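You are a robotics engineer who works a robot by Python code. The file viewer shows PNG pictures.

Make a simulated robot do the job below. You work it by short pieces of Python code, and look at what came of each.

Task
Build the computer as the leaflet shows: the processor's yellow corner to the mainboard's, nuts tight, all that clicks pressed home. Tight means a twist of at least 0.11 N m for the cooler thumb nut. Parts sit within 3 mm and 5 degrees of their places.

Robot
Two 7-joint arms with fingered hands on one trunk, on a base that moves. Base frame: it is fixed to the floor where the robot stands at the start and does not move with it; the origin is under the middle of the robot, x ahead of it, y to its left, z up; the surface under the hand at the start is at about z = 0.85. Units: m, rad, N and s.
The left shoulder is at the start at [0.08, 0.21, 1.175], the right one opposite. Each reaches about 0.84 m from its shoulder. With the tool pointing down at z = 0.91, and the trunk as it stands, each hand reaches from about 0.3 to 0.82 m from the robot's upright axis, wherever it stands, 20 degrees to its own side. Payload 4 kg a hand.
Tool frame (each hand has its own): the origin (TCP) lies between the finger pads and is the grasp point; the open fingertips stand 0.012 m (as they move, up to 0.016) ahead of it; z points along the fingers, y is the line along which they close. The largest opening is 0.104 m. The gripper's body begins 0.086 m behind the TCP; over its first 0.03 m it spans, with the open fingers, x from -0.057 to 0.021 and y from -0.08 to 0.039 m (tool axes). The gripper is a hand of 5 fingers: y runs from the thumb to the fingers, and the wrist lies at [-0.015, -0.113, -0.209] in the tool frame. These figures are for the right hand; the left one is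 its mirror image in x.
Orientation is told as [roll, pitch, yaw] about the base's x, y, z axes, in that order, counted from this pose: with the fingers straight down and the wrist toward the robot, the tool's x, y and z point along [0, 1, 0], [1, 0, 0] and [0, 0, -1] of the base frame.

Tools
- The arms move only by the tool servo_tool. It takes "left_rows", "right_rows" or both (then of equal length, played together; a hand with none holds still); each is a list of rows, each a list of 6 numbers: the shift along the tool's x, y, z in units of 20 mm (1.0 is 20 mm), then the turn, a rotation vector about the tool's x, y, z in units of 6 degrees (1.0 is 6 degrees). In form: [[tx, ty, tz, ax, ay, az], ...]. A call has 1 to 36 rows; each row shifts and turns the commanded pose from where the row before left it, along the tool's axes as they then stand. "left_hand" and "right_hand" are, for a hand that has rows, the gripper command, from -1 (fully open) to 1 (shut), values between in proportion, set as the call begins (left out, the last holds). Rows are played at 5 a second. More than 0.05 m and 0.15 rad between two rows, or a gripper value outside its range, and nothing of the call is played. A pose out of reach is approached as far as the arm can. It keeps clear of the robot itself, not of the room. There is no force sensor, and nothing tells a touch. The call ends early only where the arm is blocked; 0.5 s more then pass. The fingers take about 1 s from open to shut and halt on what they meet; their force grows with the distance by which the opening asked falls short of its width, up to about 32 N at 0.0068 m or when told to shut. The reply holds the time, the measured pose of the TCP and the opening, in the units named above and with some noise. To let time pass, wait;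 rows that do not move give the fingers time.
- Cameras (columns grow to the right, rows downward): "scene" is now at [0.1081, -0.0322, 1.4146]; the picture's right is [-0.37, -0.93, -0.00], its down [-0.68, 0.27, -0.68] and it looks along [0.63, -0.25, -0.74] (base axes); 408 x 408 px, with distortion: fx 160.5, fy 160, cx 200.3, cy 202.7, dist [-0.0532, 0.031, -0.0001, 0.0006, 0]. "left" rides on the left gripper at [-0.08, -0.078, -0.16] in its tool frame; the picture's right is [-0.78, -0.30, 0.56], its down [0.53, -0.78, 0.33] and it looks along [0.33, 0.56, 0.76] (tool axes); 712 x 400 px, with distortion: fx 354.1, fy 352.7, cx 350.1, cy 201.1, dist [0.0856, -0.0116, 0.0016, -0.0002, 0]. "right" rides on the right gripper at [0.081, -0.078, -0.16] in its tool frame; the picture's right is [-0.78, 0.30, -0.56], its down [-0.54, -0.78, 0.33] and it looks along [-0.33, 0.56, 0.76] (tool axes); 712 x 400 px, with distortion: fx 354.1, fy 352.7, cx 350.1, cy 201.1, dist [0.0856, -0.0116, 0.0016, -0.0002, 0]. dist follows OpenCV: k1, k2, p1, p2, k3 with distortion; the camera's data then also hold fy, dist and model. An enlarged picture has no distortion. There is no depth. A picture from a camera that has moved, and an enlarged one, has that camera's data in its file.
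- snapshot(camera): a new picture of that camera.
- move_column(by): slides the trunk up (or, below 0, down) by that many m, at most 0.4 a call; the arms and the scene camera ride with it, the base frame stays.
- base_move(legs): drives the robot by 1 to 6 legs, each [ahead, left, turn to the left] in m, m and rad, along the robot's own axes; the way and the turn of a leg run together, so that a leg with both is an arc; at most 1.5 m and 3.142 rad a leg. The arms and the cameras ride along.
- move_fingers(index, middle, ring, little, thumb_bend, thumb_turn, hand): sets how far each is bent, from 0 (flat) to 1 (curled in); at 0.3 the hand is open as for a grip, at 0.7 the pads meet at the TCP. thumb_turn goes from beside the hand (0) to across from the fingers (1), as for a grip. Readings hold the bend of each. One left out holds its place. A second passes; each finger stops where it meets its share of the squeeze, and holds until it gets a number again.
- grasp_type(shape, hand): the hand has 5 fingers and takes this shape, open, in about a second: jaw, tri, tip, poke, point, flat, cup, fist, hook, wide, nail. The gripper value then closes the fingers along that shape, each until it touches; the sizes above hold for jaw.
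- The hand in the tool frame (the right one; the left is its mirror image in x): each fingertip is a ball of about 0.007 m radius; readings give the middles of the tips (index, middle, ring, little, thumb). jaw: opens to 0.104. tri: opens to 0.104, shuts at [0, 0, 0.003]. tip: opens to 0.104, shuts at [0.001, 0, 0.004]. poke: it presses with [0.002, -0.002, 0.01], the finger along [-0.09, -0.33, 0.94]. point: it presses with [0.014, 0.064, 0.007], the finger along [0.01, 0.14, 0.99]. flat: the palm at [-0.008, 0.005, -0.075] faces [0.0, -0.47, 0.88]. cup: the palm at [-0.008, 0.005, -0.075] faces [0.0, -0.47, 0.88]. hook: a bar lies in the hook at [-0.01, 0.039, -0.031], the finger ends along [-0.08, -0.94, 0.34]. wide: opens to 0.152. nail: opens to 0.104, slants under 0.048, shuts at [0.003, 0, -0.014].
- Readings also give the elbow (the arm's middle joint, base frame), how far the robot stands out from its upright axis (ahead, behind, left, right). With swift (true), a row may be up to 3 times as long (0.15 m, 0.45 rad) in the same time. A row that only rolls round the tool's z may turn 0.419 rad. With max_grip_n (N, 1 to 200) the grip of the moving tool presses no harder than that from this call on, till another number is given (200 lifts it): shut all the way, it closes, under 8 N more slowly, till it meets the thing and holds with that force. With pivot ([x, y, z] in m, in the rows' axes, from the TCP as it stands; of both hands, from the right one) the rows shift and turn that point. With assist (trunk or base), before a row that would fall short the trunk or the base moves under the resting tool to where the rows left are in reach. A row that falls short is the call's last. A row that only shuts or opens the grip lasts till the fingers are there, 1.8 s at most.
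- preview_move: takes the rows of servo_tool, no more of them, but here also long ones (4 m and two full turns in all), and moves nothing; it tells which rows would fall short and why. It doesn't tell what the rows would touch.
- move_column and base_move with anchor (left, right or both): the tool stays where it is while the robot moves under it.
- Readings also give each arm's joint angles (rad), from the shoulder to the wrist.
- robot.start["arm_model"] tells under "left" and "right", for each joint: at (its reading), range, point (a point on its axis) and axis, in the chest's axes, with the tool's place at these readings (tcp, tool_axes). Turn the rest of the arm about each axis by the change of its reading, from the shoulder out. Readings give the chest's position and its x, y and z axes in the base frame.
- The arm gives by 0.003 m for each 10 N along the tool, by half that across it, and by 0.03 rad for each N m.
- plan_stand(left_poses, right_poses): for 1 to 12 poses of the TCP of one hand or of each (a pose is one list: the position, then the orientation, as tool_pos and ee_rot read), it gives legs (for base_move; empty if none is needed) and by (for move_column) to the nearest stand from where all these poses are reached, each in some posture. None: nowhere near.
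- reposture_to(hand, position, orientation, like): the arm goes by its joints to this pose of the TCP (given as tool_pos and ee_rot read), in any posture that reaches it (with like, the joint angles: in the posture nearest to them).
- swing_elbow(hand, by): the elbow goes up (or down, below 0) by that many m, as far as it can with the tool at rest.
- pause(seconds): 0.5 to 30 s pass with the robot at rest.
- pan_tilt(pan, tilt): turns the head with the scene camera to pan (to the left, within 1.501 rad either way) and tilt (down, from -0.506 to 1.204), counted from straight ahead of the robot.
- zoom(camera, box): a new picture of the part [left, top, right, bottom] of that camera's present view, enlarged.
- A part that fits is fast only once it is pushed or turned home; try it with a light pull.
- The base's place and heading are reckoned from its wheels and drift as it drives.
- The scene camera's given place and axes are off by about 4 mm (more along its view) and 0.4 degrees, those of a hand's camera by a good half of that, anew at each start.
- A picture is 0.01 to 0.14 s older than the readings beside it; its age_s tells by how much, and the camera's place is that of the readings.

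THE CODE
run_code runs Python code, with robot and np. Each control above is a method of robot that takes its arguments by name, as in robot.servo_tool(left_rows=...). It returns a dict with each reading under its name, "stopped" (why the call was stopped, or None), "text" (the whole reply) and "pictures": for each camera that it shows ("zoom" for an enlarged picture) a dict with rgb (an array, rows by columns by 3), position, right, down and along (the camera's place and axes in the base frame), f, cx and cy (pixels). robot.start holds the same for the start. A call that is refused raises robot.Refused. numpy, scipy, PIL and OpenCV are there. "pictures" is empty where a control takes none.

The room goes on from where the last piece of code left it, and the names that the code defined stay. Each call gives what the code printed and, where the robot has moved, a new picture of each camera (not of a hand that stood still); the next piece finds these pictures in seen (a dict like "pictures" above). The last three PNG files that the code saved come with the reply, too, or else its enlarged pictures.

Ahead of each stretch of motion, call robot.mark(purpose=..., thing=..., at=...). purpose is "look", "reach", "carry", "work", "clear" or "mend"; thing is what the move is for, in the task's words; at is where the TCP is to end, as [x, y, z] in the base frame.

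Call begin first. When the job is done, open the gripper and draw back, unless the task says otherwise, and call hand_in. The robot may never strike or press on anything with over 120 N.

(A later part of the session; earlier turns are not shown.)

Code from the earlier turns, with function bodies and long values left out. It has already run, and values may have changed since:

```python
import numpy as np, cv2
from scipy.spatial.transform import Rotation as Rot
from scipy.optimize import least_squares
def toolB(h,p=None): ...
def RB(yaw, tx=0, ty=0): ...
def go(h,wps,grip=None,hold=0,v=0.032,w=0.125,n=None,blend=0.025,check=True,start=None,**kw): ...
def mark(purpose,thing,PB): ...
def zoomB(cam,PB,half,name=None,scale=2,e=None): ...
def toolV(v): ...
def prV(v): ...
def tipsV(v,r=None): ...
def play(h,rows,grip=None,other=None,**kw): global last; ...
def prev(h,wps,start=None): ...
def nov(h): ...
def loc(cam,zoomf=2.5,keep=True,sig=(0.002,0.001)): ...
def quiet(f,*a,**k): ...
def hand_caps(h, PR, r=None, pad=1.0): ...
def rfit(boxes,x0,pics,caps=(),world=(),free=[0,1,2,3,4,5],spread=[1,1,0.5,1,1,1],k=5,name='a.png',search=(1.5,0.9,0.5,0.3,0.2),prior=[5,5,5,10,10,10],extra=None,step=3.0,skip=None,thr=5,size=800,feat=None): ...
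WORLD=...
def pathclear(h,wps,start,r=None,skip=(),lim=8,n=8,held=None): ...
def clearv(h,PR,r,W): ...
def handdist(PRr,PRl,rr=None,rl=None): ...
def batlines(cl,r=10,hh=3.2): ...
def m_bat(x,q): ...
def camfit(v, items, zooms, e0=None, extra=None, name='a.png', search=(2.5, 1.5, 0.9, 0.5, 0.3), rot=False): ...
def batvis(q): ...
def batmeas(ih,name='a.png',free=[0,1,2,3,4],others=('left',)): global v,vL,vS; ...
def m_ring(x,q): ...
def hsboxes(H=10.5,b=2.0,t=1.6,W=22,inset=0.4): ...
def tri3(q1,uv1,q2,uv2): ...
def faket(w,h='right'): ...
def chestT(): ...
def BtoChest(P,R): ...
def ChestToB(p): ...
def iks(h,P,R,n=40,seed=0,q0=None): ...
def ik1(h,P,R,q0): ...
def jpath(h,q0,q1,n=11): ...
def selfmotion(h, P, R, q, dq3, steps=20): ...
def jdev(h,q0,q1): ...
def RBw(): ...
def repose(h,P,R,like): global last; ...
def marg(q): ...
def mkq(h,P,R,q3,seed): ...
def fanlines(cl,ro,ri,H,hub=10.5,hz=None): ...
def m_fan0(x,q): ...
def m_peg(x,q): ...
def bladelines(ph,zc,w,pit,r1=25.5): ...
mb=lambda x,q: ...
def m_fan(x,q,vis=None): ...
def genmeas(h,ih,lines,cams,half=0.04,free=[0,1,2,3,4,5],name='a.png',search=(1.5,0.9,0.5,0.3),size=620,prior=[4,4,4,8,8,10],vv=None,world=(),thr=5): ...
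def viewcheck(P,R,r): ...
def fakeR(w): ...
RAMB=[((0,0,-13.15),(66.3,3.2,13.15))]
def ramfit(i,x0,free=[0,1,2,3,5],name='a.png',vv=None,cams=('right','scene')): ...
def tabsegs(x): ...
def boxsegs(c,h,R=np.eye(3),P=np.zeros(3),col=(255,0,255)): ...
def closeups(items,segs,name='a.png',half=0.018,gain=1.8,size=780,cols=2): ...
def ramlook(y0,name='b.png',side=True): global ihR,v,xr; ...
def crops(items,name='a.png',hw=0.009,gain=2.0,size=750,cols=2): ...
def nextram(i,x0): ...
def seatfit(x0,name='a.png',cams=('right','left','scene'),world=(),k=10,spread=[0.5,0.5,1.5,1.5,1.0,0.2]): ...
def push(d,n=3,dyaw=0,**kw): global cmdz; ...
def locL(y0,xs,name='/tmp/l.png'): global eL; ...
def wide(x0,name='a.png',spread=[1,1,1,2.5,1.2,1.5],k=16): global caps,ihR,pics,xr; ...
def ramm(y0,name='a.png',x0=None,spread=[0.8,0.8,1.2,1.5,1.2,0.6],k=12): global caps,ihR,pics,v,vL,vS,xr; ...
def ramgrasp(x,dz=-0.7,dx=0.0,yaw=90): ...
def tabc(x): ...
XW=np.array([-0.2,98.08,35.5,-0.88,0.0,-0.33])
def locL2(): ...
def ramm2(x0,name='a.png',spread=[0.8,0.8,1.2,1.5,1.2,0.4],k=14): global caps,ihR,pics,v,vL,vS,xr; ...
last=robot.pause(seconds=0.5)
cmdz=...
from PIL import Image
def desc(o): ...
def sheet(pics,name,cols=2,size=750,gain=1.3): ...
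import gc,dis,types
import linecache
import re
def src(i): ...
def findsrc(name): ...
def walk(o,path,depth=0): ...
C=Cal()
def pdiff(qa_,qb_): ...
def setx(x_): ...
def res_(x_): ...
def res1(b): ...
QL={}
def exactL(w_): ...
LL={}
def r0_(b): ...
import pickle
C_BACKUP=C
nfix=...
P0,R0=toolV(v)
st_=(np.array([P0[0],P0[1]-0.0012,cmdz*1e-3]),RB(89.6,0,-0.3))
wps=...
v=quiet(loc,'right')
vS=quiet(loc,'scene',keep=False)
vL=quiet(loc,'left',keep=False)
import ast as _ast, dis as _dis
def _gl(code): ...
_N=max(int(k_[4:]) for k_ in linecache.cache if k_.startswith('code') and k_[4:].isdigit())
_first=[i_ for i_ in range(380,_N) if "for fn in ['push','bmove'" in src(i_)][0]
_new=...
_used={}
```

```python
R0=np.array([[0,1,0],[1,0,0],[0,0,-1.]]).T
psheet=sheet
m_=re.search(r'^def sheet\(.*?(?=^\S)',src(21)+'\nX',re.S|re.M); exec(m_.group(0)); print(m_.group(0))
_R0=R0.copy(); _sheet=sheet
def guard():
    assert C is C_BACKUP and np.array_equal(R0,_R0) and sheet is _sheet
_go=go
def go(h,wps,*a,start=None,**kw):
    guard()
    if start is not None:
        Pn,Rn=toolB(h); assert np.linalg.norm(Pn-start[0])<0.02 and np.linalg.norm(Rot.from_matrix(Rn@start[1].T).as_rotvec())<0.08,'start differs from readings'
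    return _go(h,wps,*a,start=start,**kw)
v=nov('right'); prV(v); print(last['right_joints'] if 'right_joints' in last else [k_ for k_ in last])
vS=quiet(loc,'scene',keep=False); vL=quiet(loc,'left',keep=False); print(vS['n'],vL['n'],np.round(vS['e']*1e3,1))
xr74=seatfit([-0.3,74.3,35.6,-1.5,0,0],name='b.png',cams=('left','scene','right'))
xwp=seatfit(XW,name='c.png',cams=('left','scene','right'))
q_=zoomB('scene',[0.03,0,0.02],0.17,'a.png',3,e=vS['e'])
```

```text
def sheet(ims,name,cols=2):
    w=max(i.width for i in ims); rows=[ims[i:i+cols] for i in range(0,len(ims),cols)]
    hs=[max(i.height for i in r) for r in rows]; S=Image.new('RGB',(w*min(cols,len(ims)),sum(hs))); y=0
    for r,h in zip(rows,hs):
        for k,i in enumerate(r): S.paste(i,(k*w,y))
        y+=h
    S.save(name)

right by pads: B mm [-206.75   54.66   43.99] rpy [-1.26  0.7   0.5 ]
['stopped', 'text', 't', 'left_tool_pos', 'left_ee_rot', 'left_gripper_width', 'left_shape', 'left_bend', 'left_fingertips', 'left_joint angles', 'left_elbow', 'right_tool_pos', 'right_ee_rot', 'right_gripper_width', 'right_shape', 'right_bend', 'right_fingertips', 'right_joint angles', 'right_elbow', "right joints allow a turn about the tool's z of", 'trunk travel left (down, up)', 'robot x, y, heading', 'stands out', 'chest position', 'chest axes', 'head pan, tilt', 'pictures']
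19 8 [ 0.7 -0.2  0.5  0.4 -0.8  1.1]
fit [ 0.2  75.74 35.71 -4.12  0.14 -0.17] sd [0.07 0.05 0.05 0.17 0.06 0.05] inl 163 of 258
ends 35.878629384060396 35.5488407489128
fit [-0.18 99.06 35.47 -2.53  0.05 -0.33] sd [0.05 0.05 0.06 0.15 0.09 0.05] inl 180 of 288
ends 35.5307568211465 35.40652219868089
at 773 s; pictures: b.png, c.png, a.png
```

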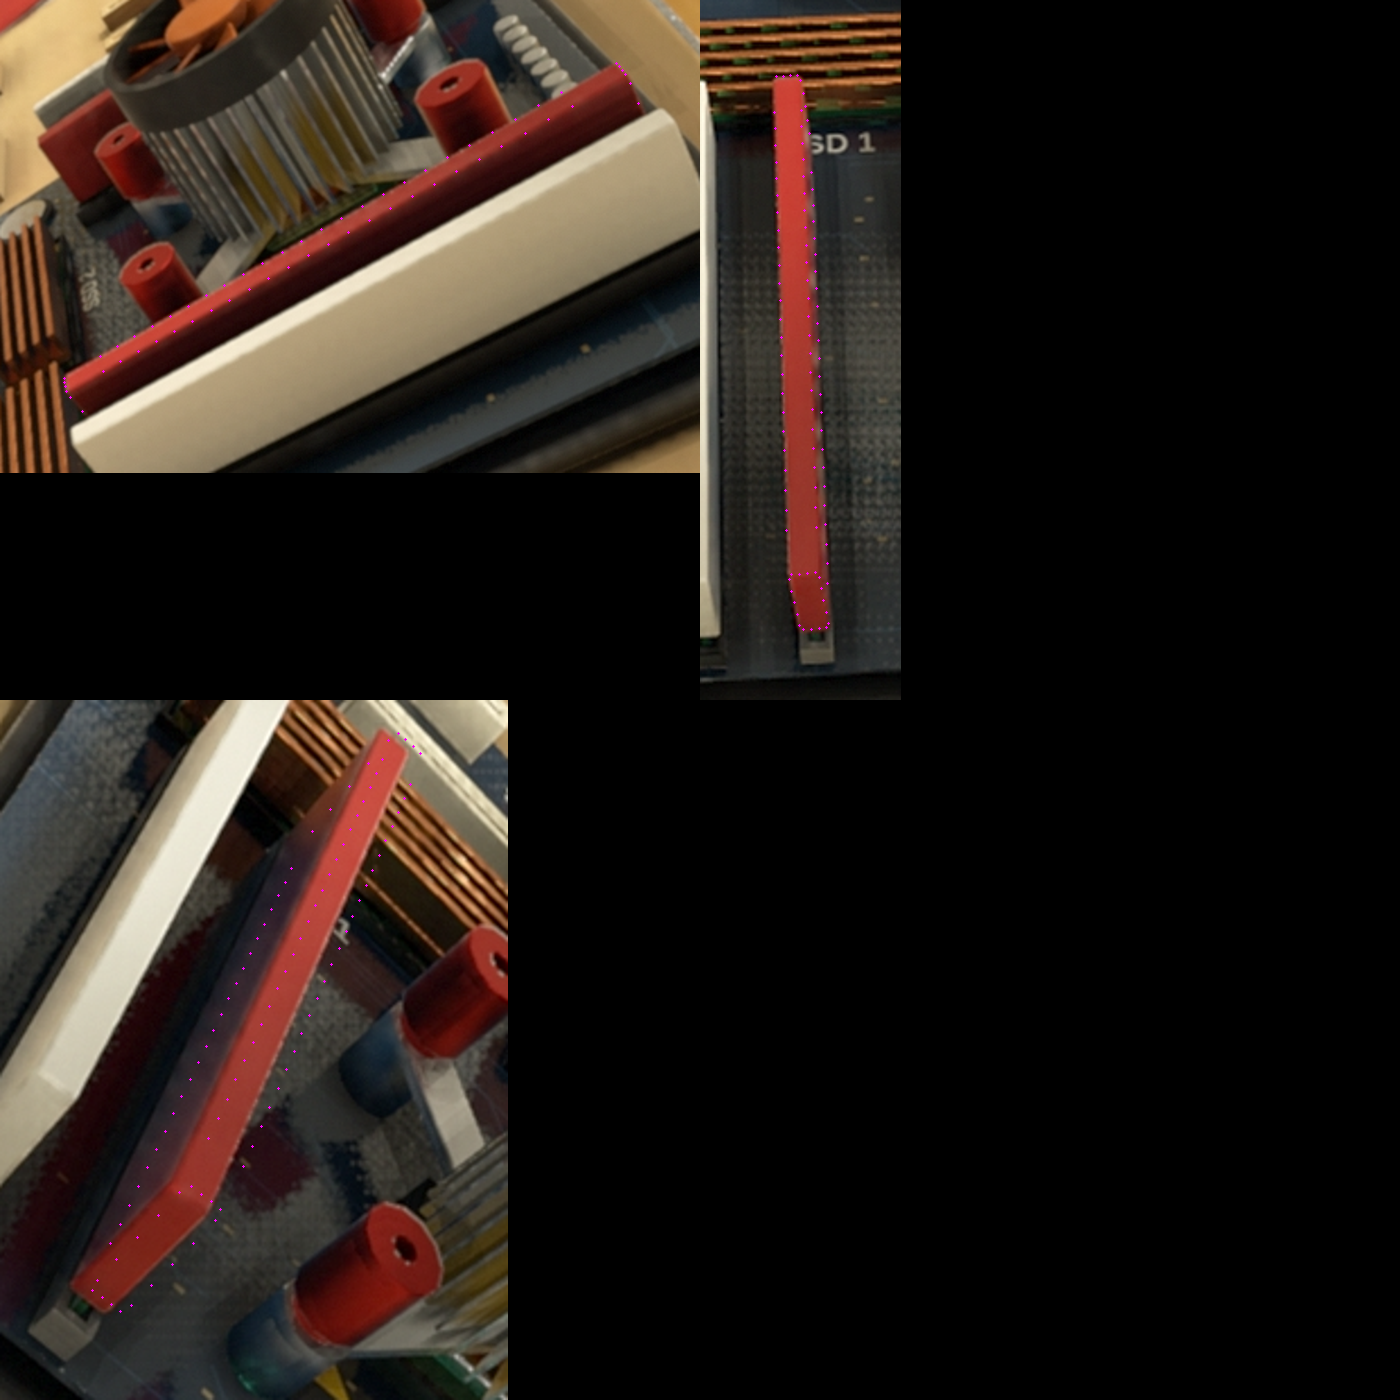

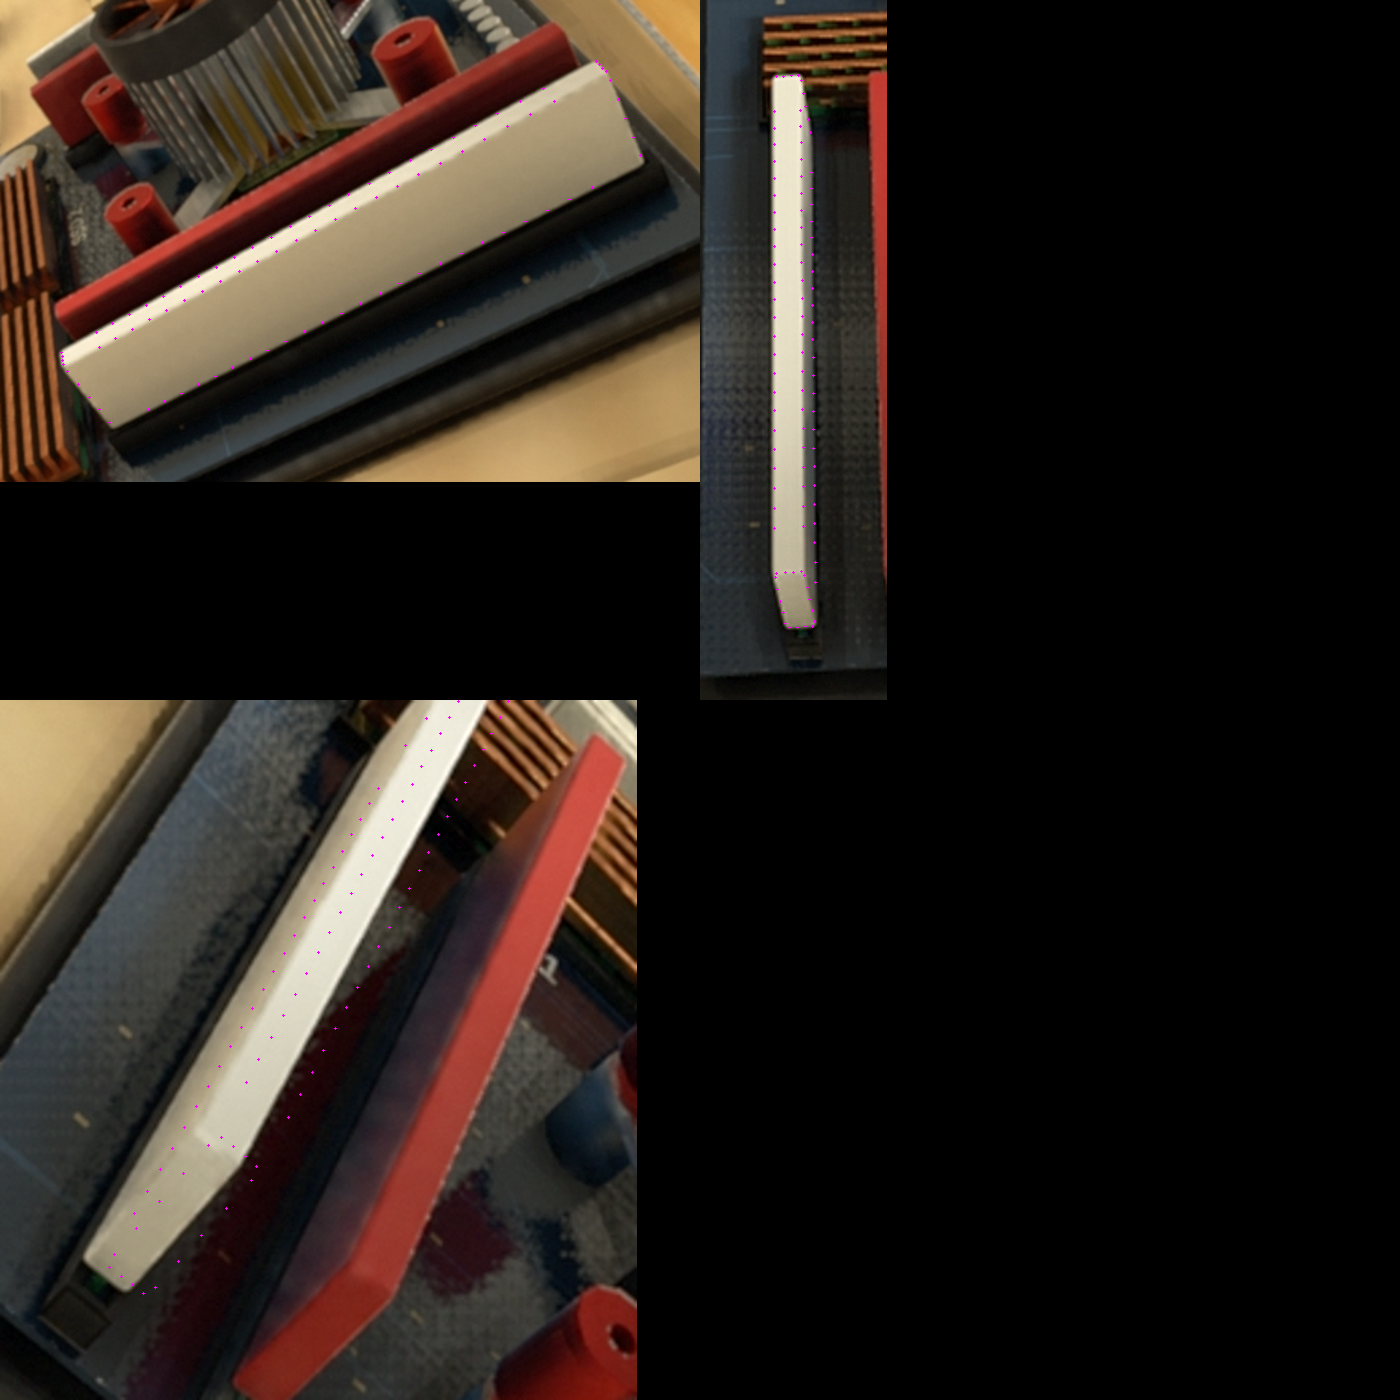

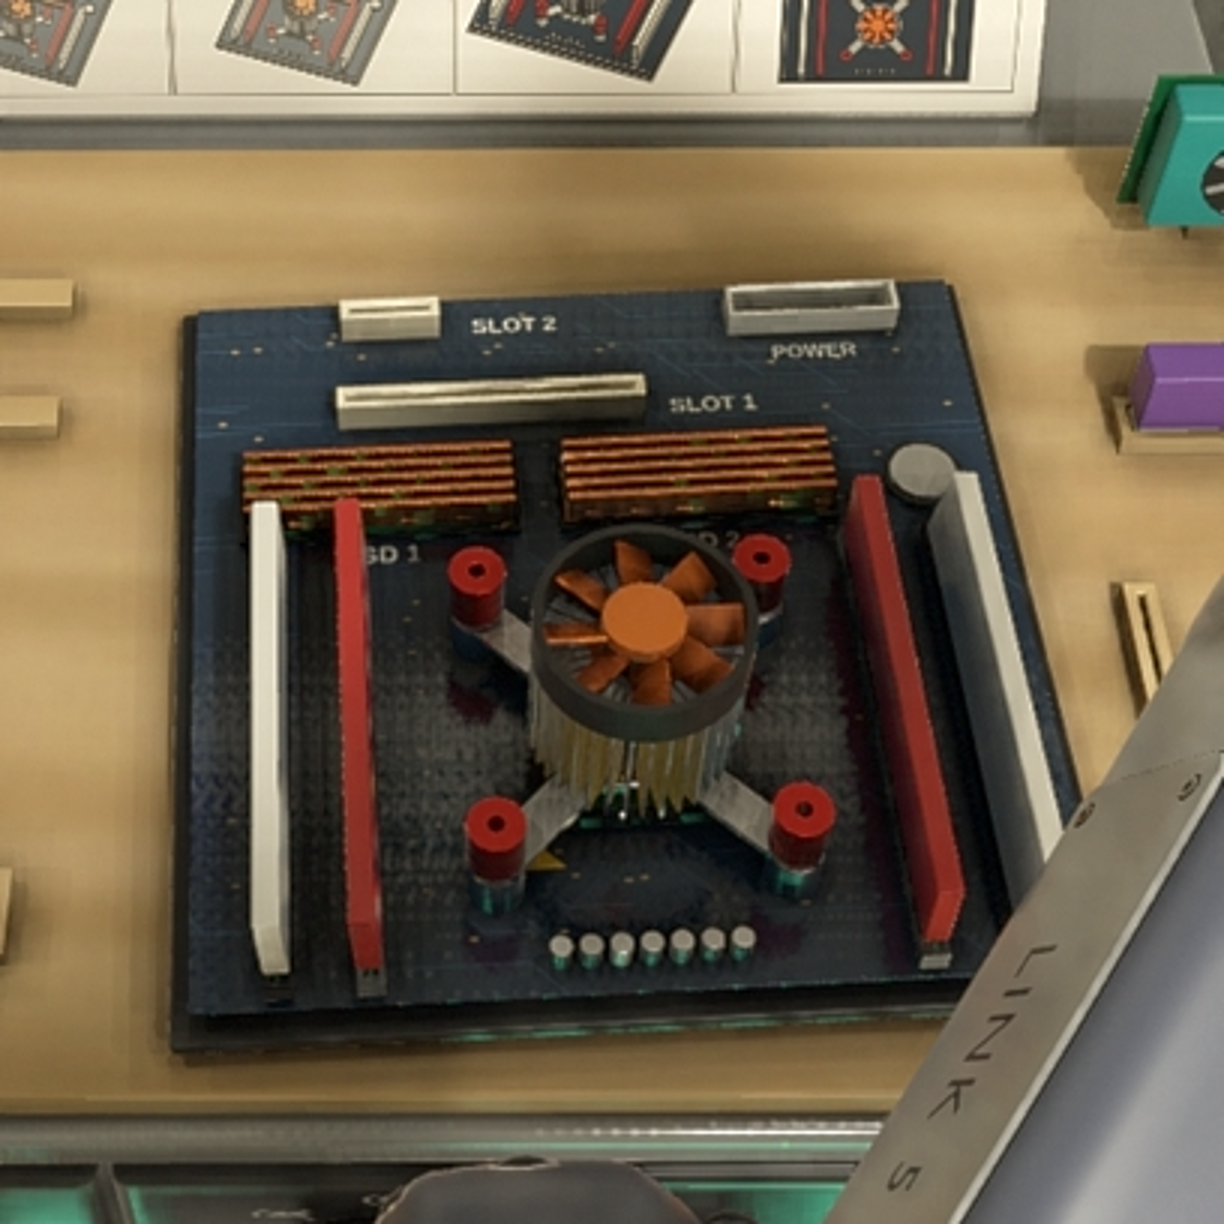

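```python
WORLD['seat74']=(np.array([-0.3,75.2,21.5]),np.array([66.4,3.8,14.3]),0.0); WORLD['seat98']=(np.array([-0.3,98.6,21.5]),np.array([66.4,3.7,14.3]),0.0)
wps=[(np.array([-0.150,0.070,0.068]),RB(0)),(np.array([-0.050,0.085,0.068]),RB(0)),(np.array([-0.048,0.085,0.050]),RB(0))]
print(prev('right',wps))
mark('mend','RAM stick',np.array([-0.048,0.085,0.050]))
r=robot.grasp_type(shape='poke',hand='right'); last=r; print(r['right_fingertips'],r['right_shape'])
pathclear('right',wps,toolB('right'),lim=14)
```

```text
every row is in reach
[[0.0024, 0.0036, 0.0044], [-0.009, -0.0039, -0.0461], [-0.0252, -0.0066, -0.0507], [-0.0387, -0.0091, -0.0572], [0.0107, -0.0014, -0.0374]] poke
    (5.0, 'seat98:idx_tip', [-48.0, 85.0, 50.0])
    (5.6, 'seat74:idx_tip', [-48.0, 85.0, 50.0])
at 775 s; pictures: scene
```

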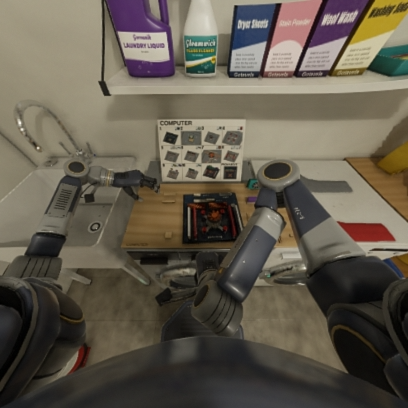

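```python
r=go('right',wps,blend=0.02)
def stick3(x0,cams=('right','left','scene'),name='a.png',**kw):
    global v,vS,vL
    v=quiet(loc,'right',keep=False); prV(v); vS=quiet(loc,'scene',keep=False); vL=quiet(loc,'left',keep=False); print('pads',v['n'],vS['n'],vL['n'],'index tip',np.round(tipsV(v)[0],2))
    VV={'right':v,'scene':vS,'left':vL}
    return seatfit(x0,name=name,cams=[c_ for c_ in cams if VV[c_]['n']>=6],**kw)
xr74=stick3(xr74); xwp=seatfit(xwp,name='b.png',cams=('right','scene'))
```

```text
t 776.7 stopped None right w 0.0001 q [0.086, 1.578, -1.913, 1.909, 0.822, -1.445, 1.937] elbowB [-0.085 -0.207  0.352]
right B mm [-47.85  84.95  49.53] rpy [-0.26 -0.3  -0.02]
right by pads: B mm [-45.69  82.07  48.86] rpy [-0.32 -0.22 -0.03]
pads 8 11 5 index tip [-45.58  83.86  46.05]
fit [-1.3  77.55 39.9  -2.55  1.15 -0.55] sd [0.1  0.12 0.23 0.17 0.14 0.07] inl 84 of 92
ends 41.23397049453997 38.557854488883756
fit [-0.34 99.32 36.25 -1.25  0.01 -0.32] sd [0.15 0.17 0.44 0.14 0.24 0.09] inl 94 of 109
ends 36.26665884856055 36.240904500357644
at 777 s; pictures: scene, right, a.png, b.png
```

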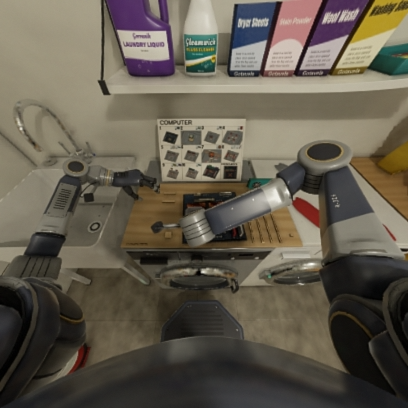

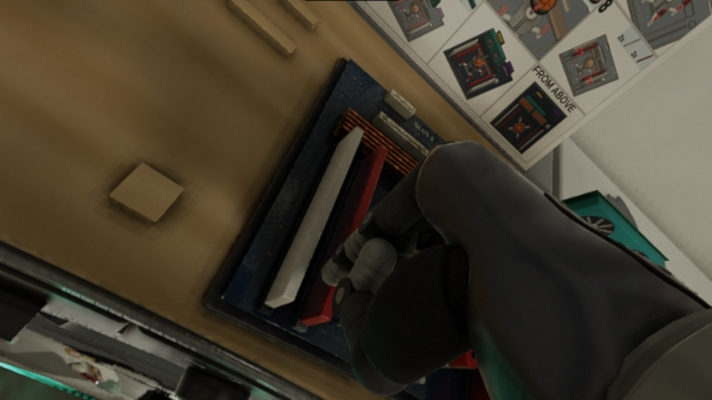

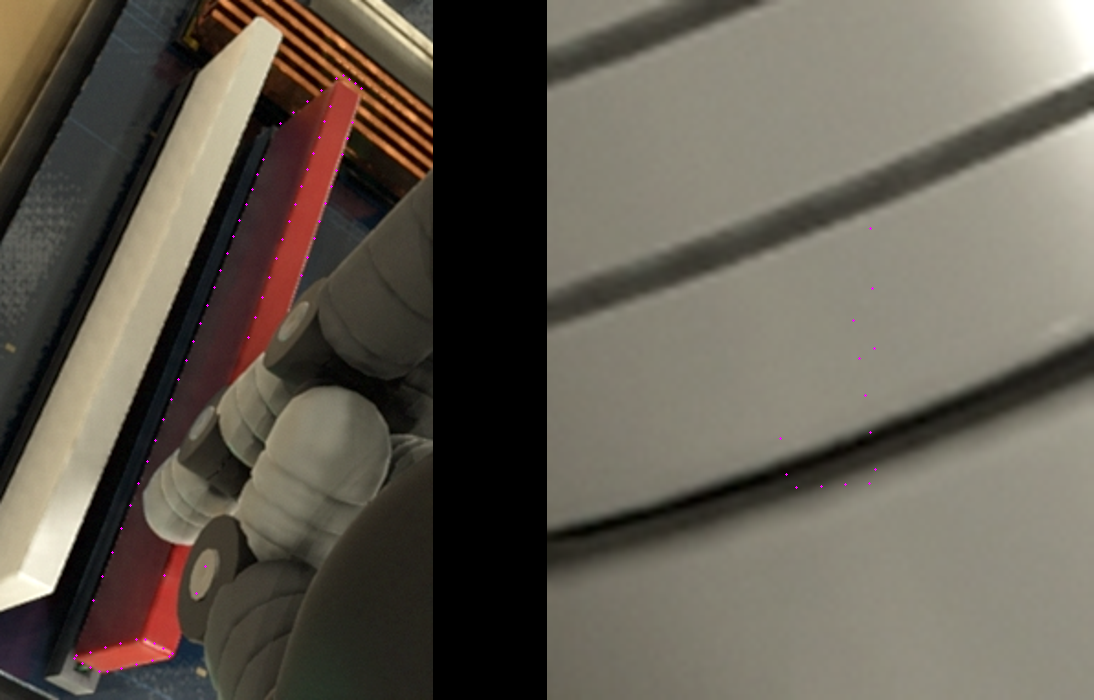

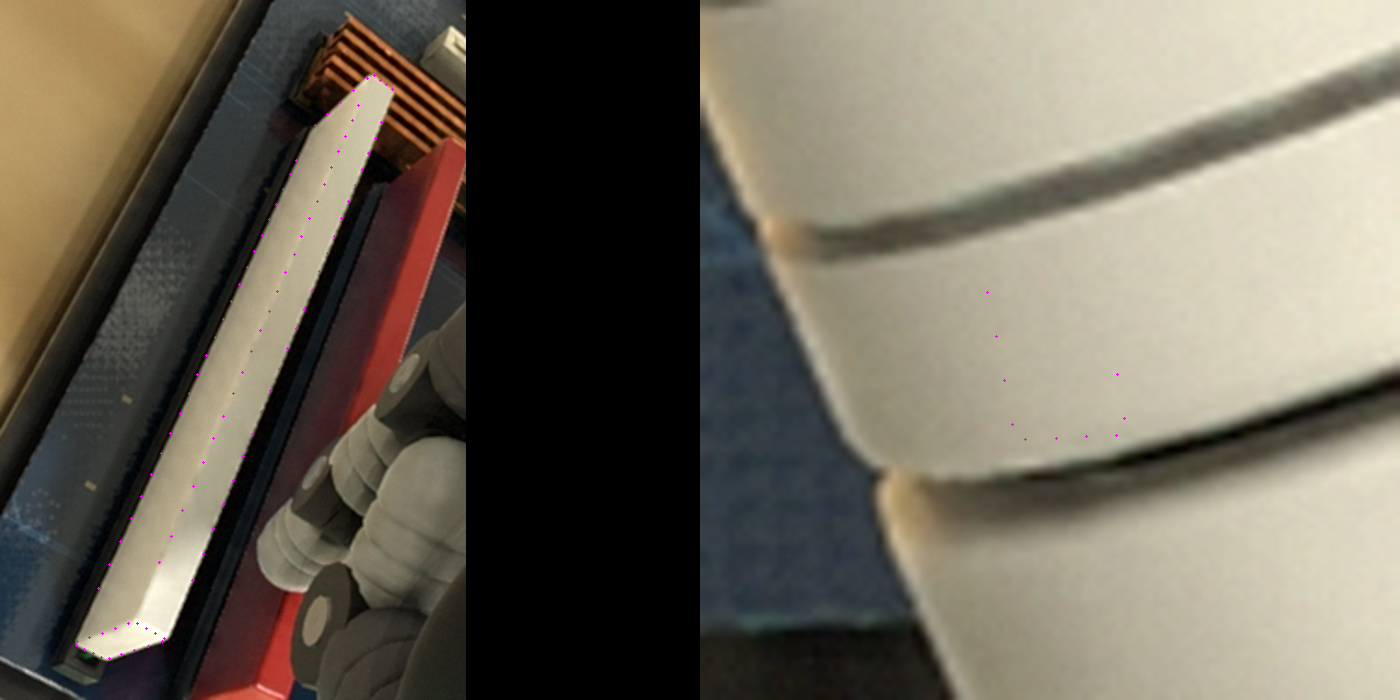

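```python
def leanfit(y0,vv,name='a.png',rx0=0,ztop=35.5):
    cam=vv['cam']; x0=np.array([-0.3,y0-np.radians(rx0)*30.5,ztop,rx0,0,0])
    p_=zoomB(cam,x0[:3]*1e-3-[0,0,0.012],0.075,None,2,e=vv['e'])
    caps_=hand_caps('right',toolV(v))+hand_caps('left',toolV(vL))
    wl=[(b[0],b[1]*([0.85,0.85,1] if len(b)>3 else 1)) for k_,b in WORLD.items() if k_!='board' and not (k_.startswith('seat') and abs(b[0][1]-x0[1])<6)]
    x_=quiet(rfit,RAMB,x0,[p_],caps_,wl,free=[0,1,3,5],spread=[0.7,0.7,0,1.5,0,0.2],k=12,name=name,step=4,size=900)
    print(cam,'stick',y0,'top',np.round(x_[:3],2),'lean %.2f'%x_[3],'yaw %.2f'%x_[5],'y at pivot %.2f'%(x_[1]+np.radians(x_[3])*30.5)); return x_
_=leanfit(74,v,'a.png',-3); _=leanfit(98,v,'b.png',-2)
vL=locL2()
_=leanfit(74,vL,'c.png',-3)
```

```text
right stick 74 top [-0.08 75.44 35.5 ] lean -2.01 yaw -0.01 y at pivot 74.37
right stick 98 top [-0.05 99.04 35.5 ] lean -1.15 yaw -0.29 y at pivot 98.42
left by white [-0.38 98.08 35.72 -0.88  0.12 -0.33]
left stick 74 top [-1.22 74.36 35.5 ] lean -7.16 yaw 0.37 y at pivot 70.55
at 777 s; pictures: a.png, b.png, c.png
```

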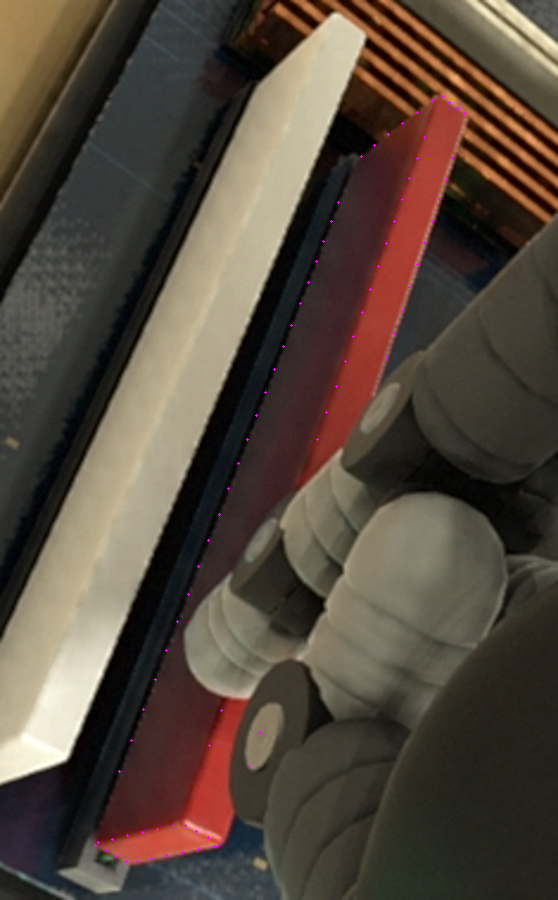

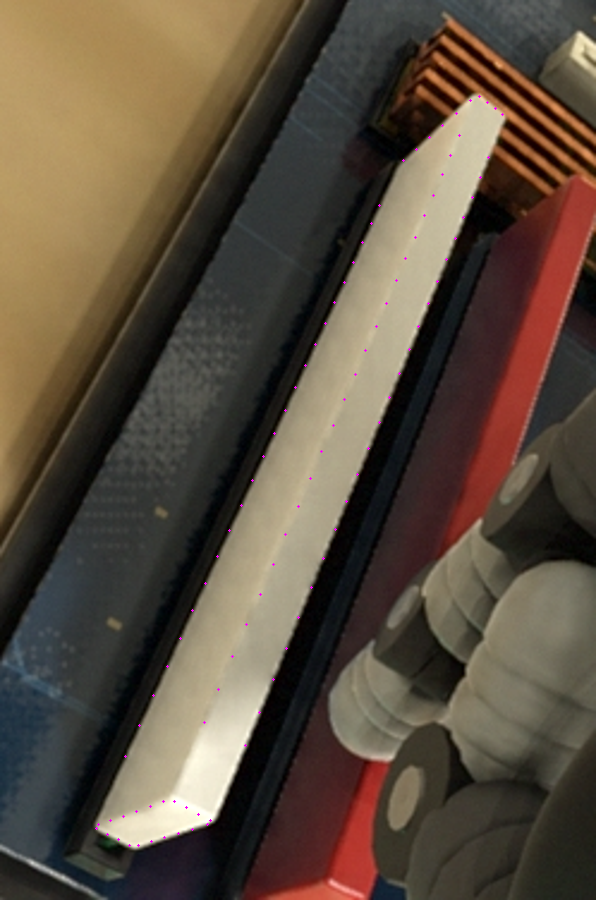

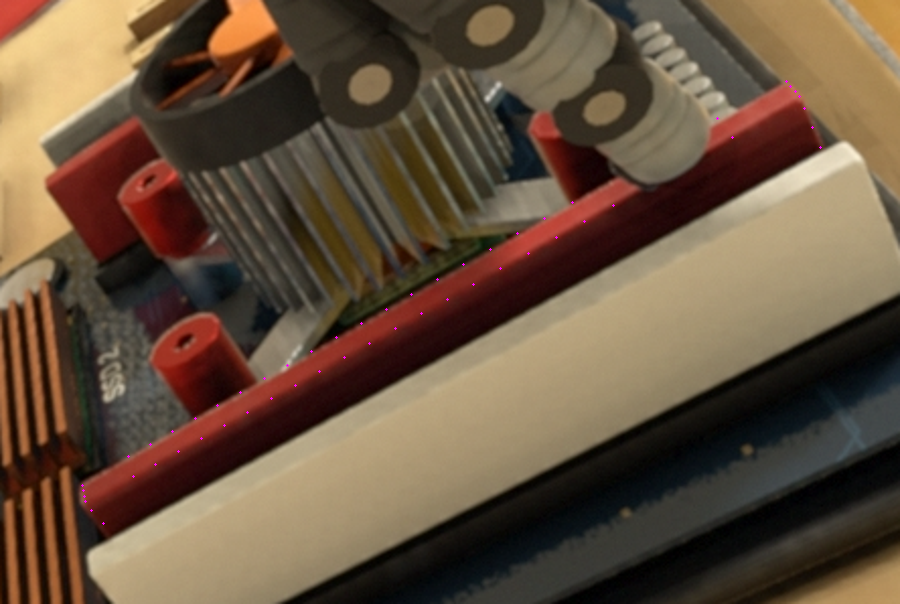

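```python
def rel(h,ds,grip=None,**kw):
    guard(); R_=toolB(h)[1]
    return play(h,[list(np.array(d_,float)@R_/20)+[0,0,0] for d_ in ds],grip,**kw)
mark('mend','RAM stick',np.array([-0.046,0.0815,0.041]))
r=rel('right',[(0,1.8,-3),(0,0,-4.8),(0,-1.3,0),(0,-1.3,0)])
v=quiet(loc,'right',keep=False); prV(v); print(v['n'],np.round(tipsV(v)[0],2))
_=leanfit(74,v,'a.png',-1); _=leanfit(98,v,'b.png',-1.5)
```

```text
t 778.0 stopped None right w 0.0001 q [0.084, 1.56, -1.927, 1.904, 0.801, -1.438, 1.944] elbowB [-0.082 -0.205  0.348]
right B mm [-47.58  84.73  42.76] rpy [-0.15 -0.14 -0.11]
right by pads: B mm [-45.78  81.62  41.89] rpy [-0.17 -0.28 -0.03]
7 [-45.67  83.41  39.08]
right stick 74 top [-0.12 75.35 35.5 ] lean -1.94 yaw 0.02 y at pivot 74.31
right stick 98 top [-0.12 98.97 35.5 ] lean -1.05 yaw -0.26 y at pivot 98.41
at 778 s; pictures: scene, right, a.png, b.png
```

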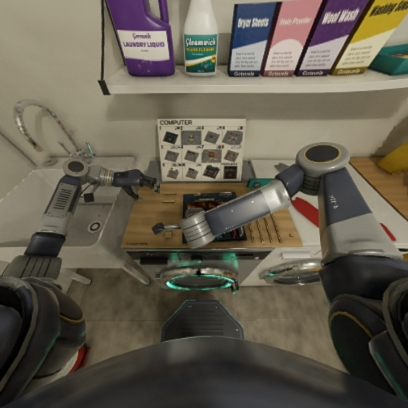

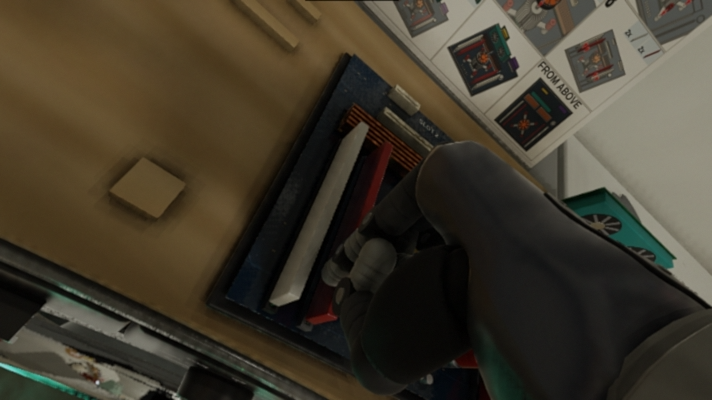

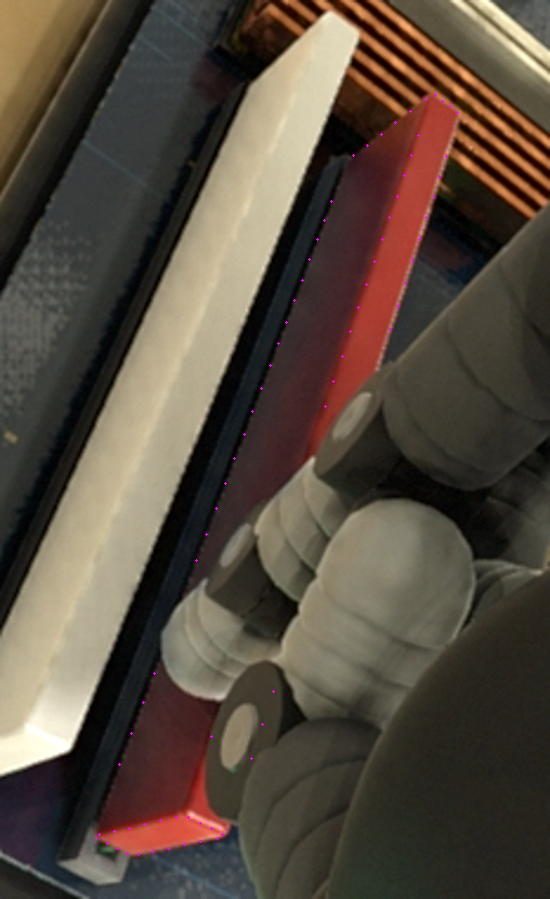

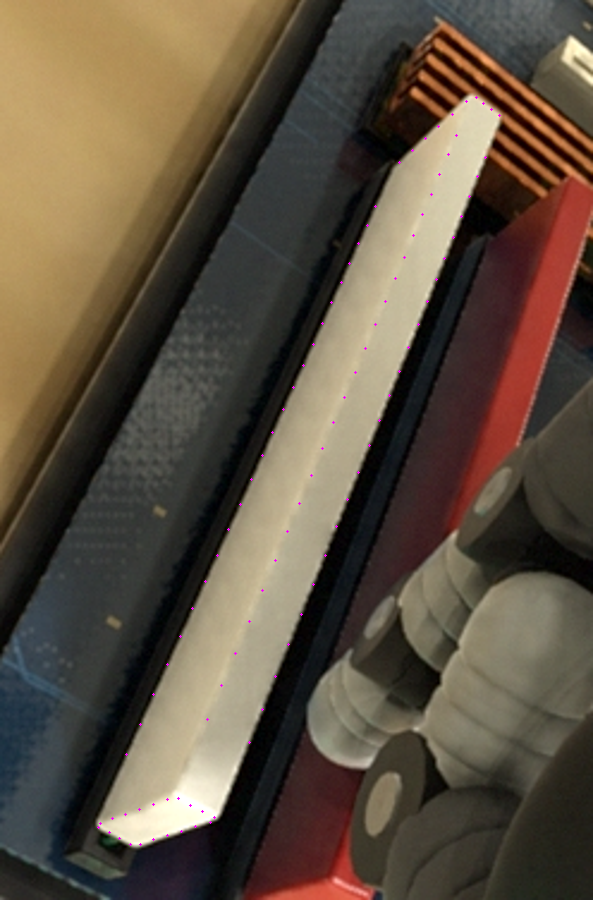

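```python
r=rel('right',[(0,-0.6,-1.0),(0,-0.7,0)])
v=quiet(loc,'right',keep=False); prV(v); print(v['n'],np.round(tipsV(v)[0],2))
_=leanfit(74,v,'a.png',-1); _=leanfit(98,v,'b.png',-1.5)
```

```text
t 778.5 stopped None right w 0.0001 q [0.089, 1.56, -1.929, 1.906, 0.798, -1.436, 1.944] elbowB [-0.084 -0.206  0.349]
right B mm [-47.28  83.2   41.96] rpy [-0.2  -0.31 -0.02]
right by pads: B mm [-45.64  80.59  41.52] rpy [-0.19 -0.33 -0.06]
7 [-45.52  82.38  38.71]
right stick 74 top [-0.11 74.37 35.5 ] lean -0.14 yaw 0.02 y at pivot 74.29
right stick 98 top [-0.09 98.96 35.5 ] lean -1.06 yaw -0.25 y at pivot 98.39
at 779 s; pictures: scene, a.png, b.png
```

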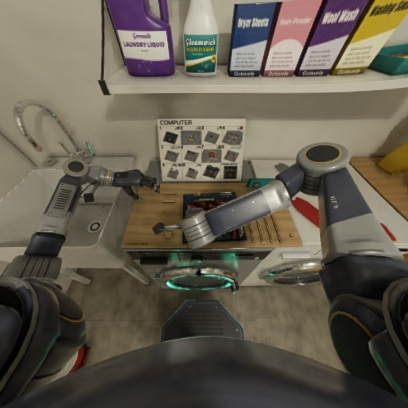

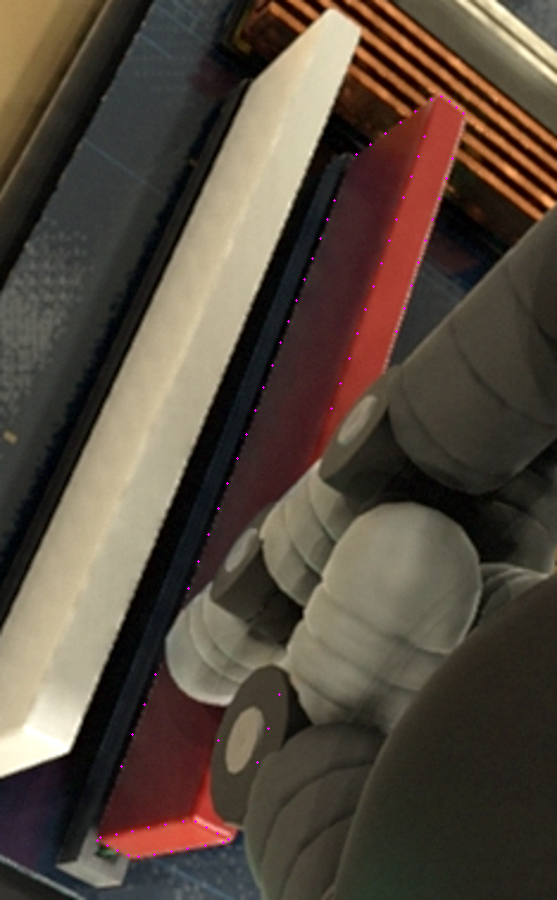

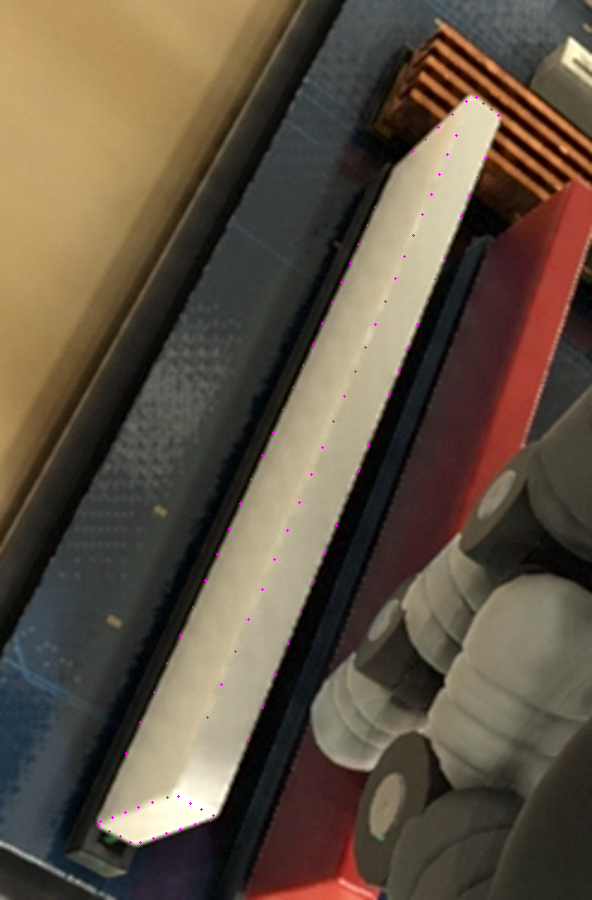

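```python
WORLD['seat74']=(np.array([-0.3,74.3,21.5]),np.array([66.4,3.3,14.3]),0.0)
wps=[(np.array([-0.0456,0.083,0.074]),RB(0)),(np.array([-0.040,-0.100,0.074]),RB(0)),(np.array([-0.025,-0.1175,0.062]),RB(0)),(np.array([-0.022,-0.1175,0.0412]),RB(0))]
pathclear('right',wps,toolV(v),lim=12)
mark('mend','RAM stick',wps[-1][0])
r=go('right',wps,start=toolV(v),blend=0.016)
v=quiet(loc,'right',keep=False); prV(v); print(v['n'],np.round(tipsV(v)[0],2))
_=leanfit(-98,v,'a.png',8.4); _=leanfit(-74,v,'b.png',0)
```

```text
(5.6, 'seat98:idx_tip', [-46.0, 81.0, 42.0])
    (-1.7, 'seat74:idx_tip', [-46.0, 81.0, 42.0])
    (4.4, 'cooler:idx_tip', [-43.0, 5.0, 74.0])
    (3.0, 'seat-98:idx_tip', [-22.0, -118.0, 41.0])
t 781.0 stopped None right w 0.0001 q [0.862, 1.667, -2.073, 2.121, 0.641, -0.99, 1.616] elbowB [-0.211 -0.392  0.386]
right B mm [ -23.85 -115.17   40.83] rpy [0.32 0.35 0.02]
right by pads: B mm [ -22.29 -118.3    40.95] rpy [ 0.3   0.32 -0.02]
17 [ -21.91 -116.08   37.95]
right stick -98 top [  -0.41 -101.84   35.5 ] lean 7.42 yaw -0.05 y at pivot -97.89
right stick -74 top [ -0.19 -73.89  35.5 ] lean 0.49 yaw -0.19 y at pivot -73.63
at 781 s; pictures: scene, right, a.png, b.png
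```

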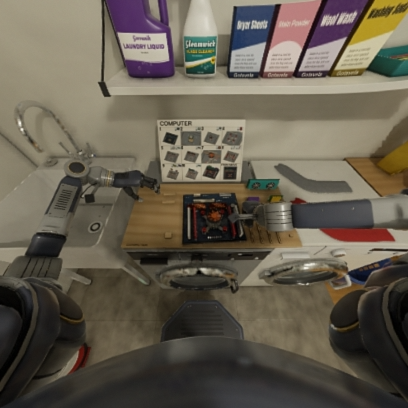

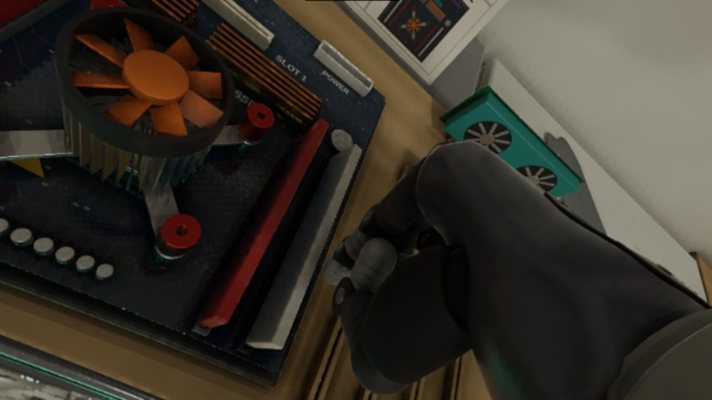

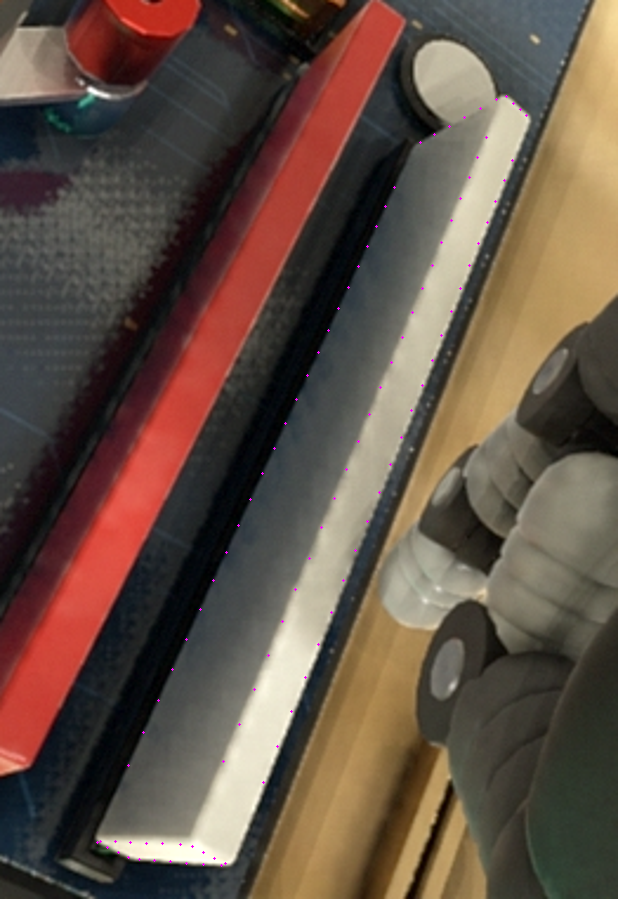

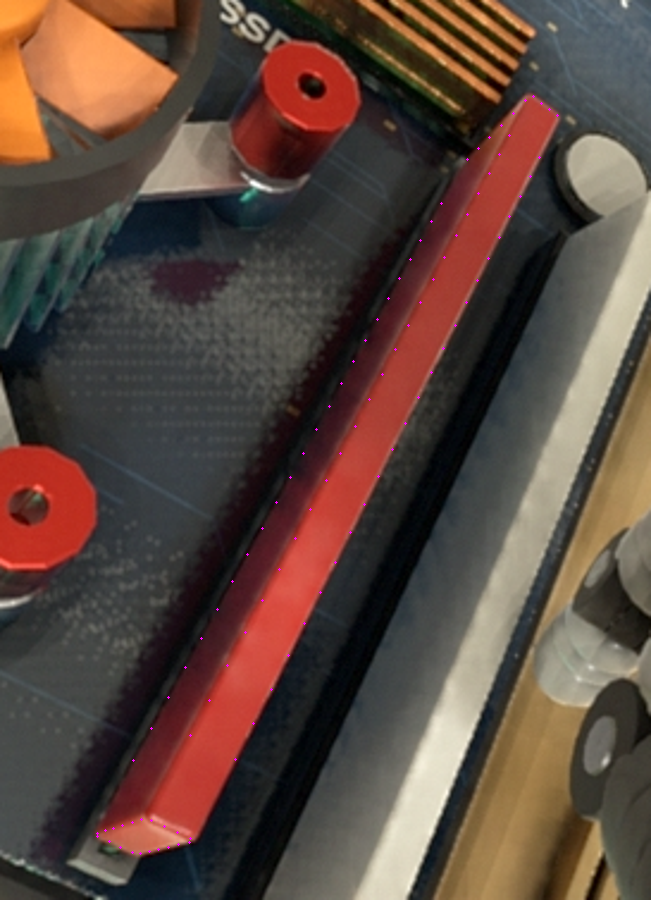

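```python
mark('mend','RAM stick',np.array([-0.022,-0.1095,0.041]))
r=rel('right',[(0,4,0),(0,2.5,0),(0,1.5,0)])
v=quiet(loc,'right',keep=False); prV(v); print(v['n'],np.round(tipsV(v)[0],2))
_=leanfit(-98,v,'a.png',3)
```

```text
t 782.1 stopped None right w 0.0001 q [0.836, 1.653, -2.066, 2.119, 0.639, -1.018, 1.63] elbowB [-0.205 -0.389  0.38 ]
right B mm [ -23.35 -108.31   40.46] rpy [ 0.35  0.37 -0.01]
right by pads: B mm [ -22.47 -111.18   39.78] rpy [ 0.27  0.24 -0.08]
16 [ -21.88 -108.47   37.29]
right stick -98 top [ -0.32 -98.94  35.5 ] lean 2.24 yaw -0.05 y at pivot -97.75
at 782 s; pictures: scene, right, a.png
```

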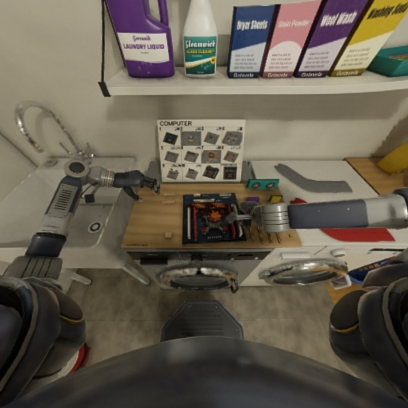

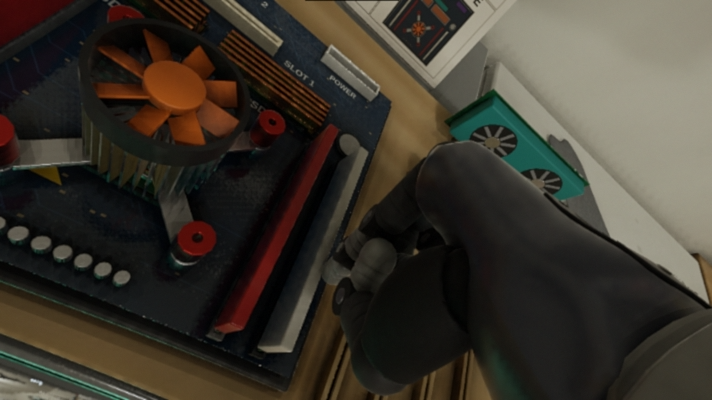

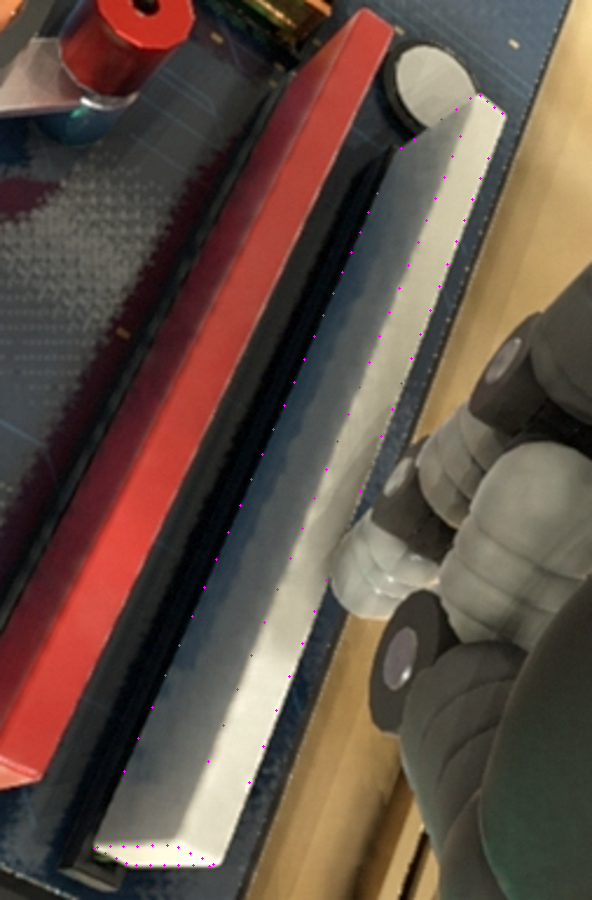

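```python
r=rel('right',[(0,1.2,0)])
xw98=stick3([-0.3,-97.9,35.5,0,0,0],cams=('right','scene'),name='b.png')
_=leanfit(-98,v,'a.png',0)
xr74=seatfit([-0.3,74.4,35.5,-1,0,0],name='c.png',cams=('left','scene'))
```

```text
t 782.6 stopped None right w 0.0001 q [0.833, 1.651, -2.065, 2.119, 0.639, -1.021, 1.632] elbowB [-0.205 -0.391  0.38 ]
right B mm [ -23.82 -107.27   41.25] rpy [0.35 0.38 0.01]
right by pads: B mm [ -22.53 -110.78   40.22] rpy [ 0.24  0.26 -0.09]
pads 18 28 9 index tip [ -21.93 -108.07   37.73]
fit [ -0.46 -98.51  36.07   1.71  -0.07  -0.07] sd [0.07 0.08 0.22 0.13 0.15 0.05] inl 173 of 194
ends 35.988374391179924 36.156494482736655
right stick -98 top [ -0.32 -98.66  35.5 ] lean 1.83 yaw -0.06 y at pivot -97.69
fit [-0.13 74.35 35.81 -2.19  0.02 -0.1 ] sd [0.08 0.05 0.05 0.15 0.09 0.05] inl 132 of 159
ends 35.833836114258425 35.78240621118058
at 783 s; pictures: scene, b.png, a.png, c.png
```

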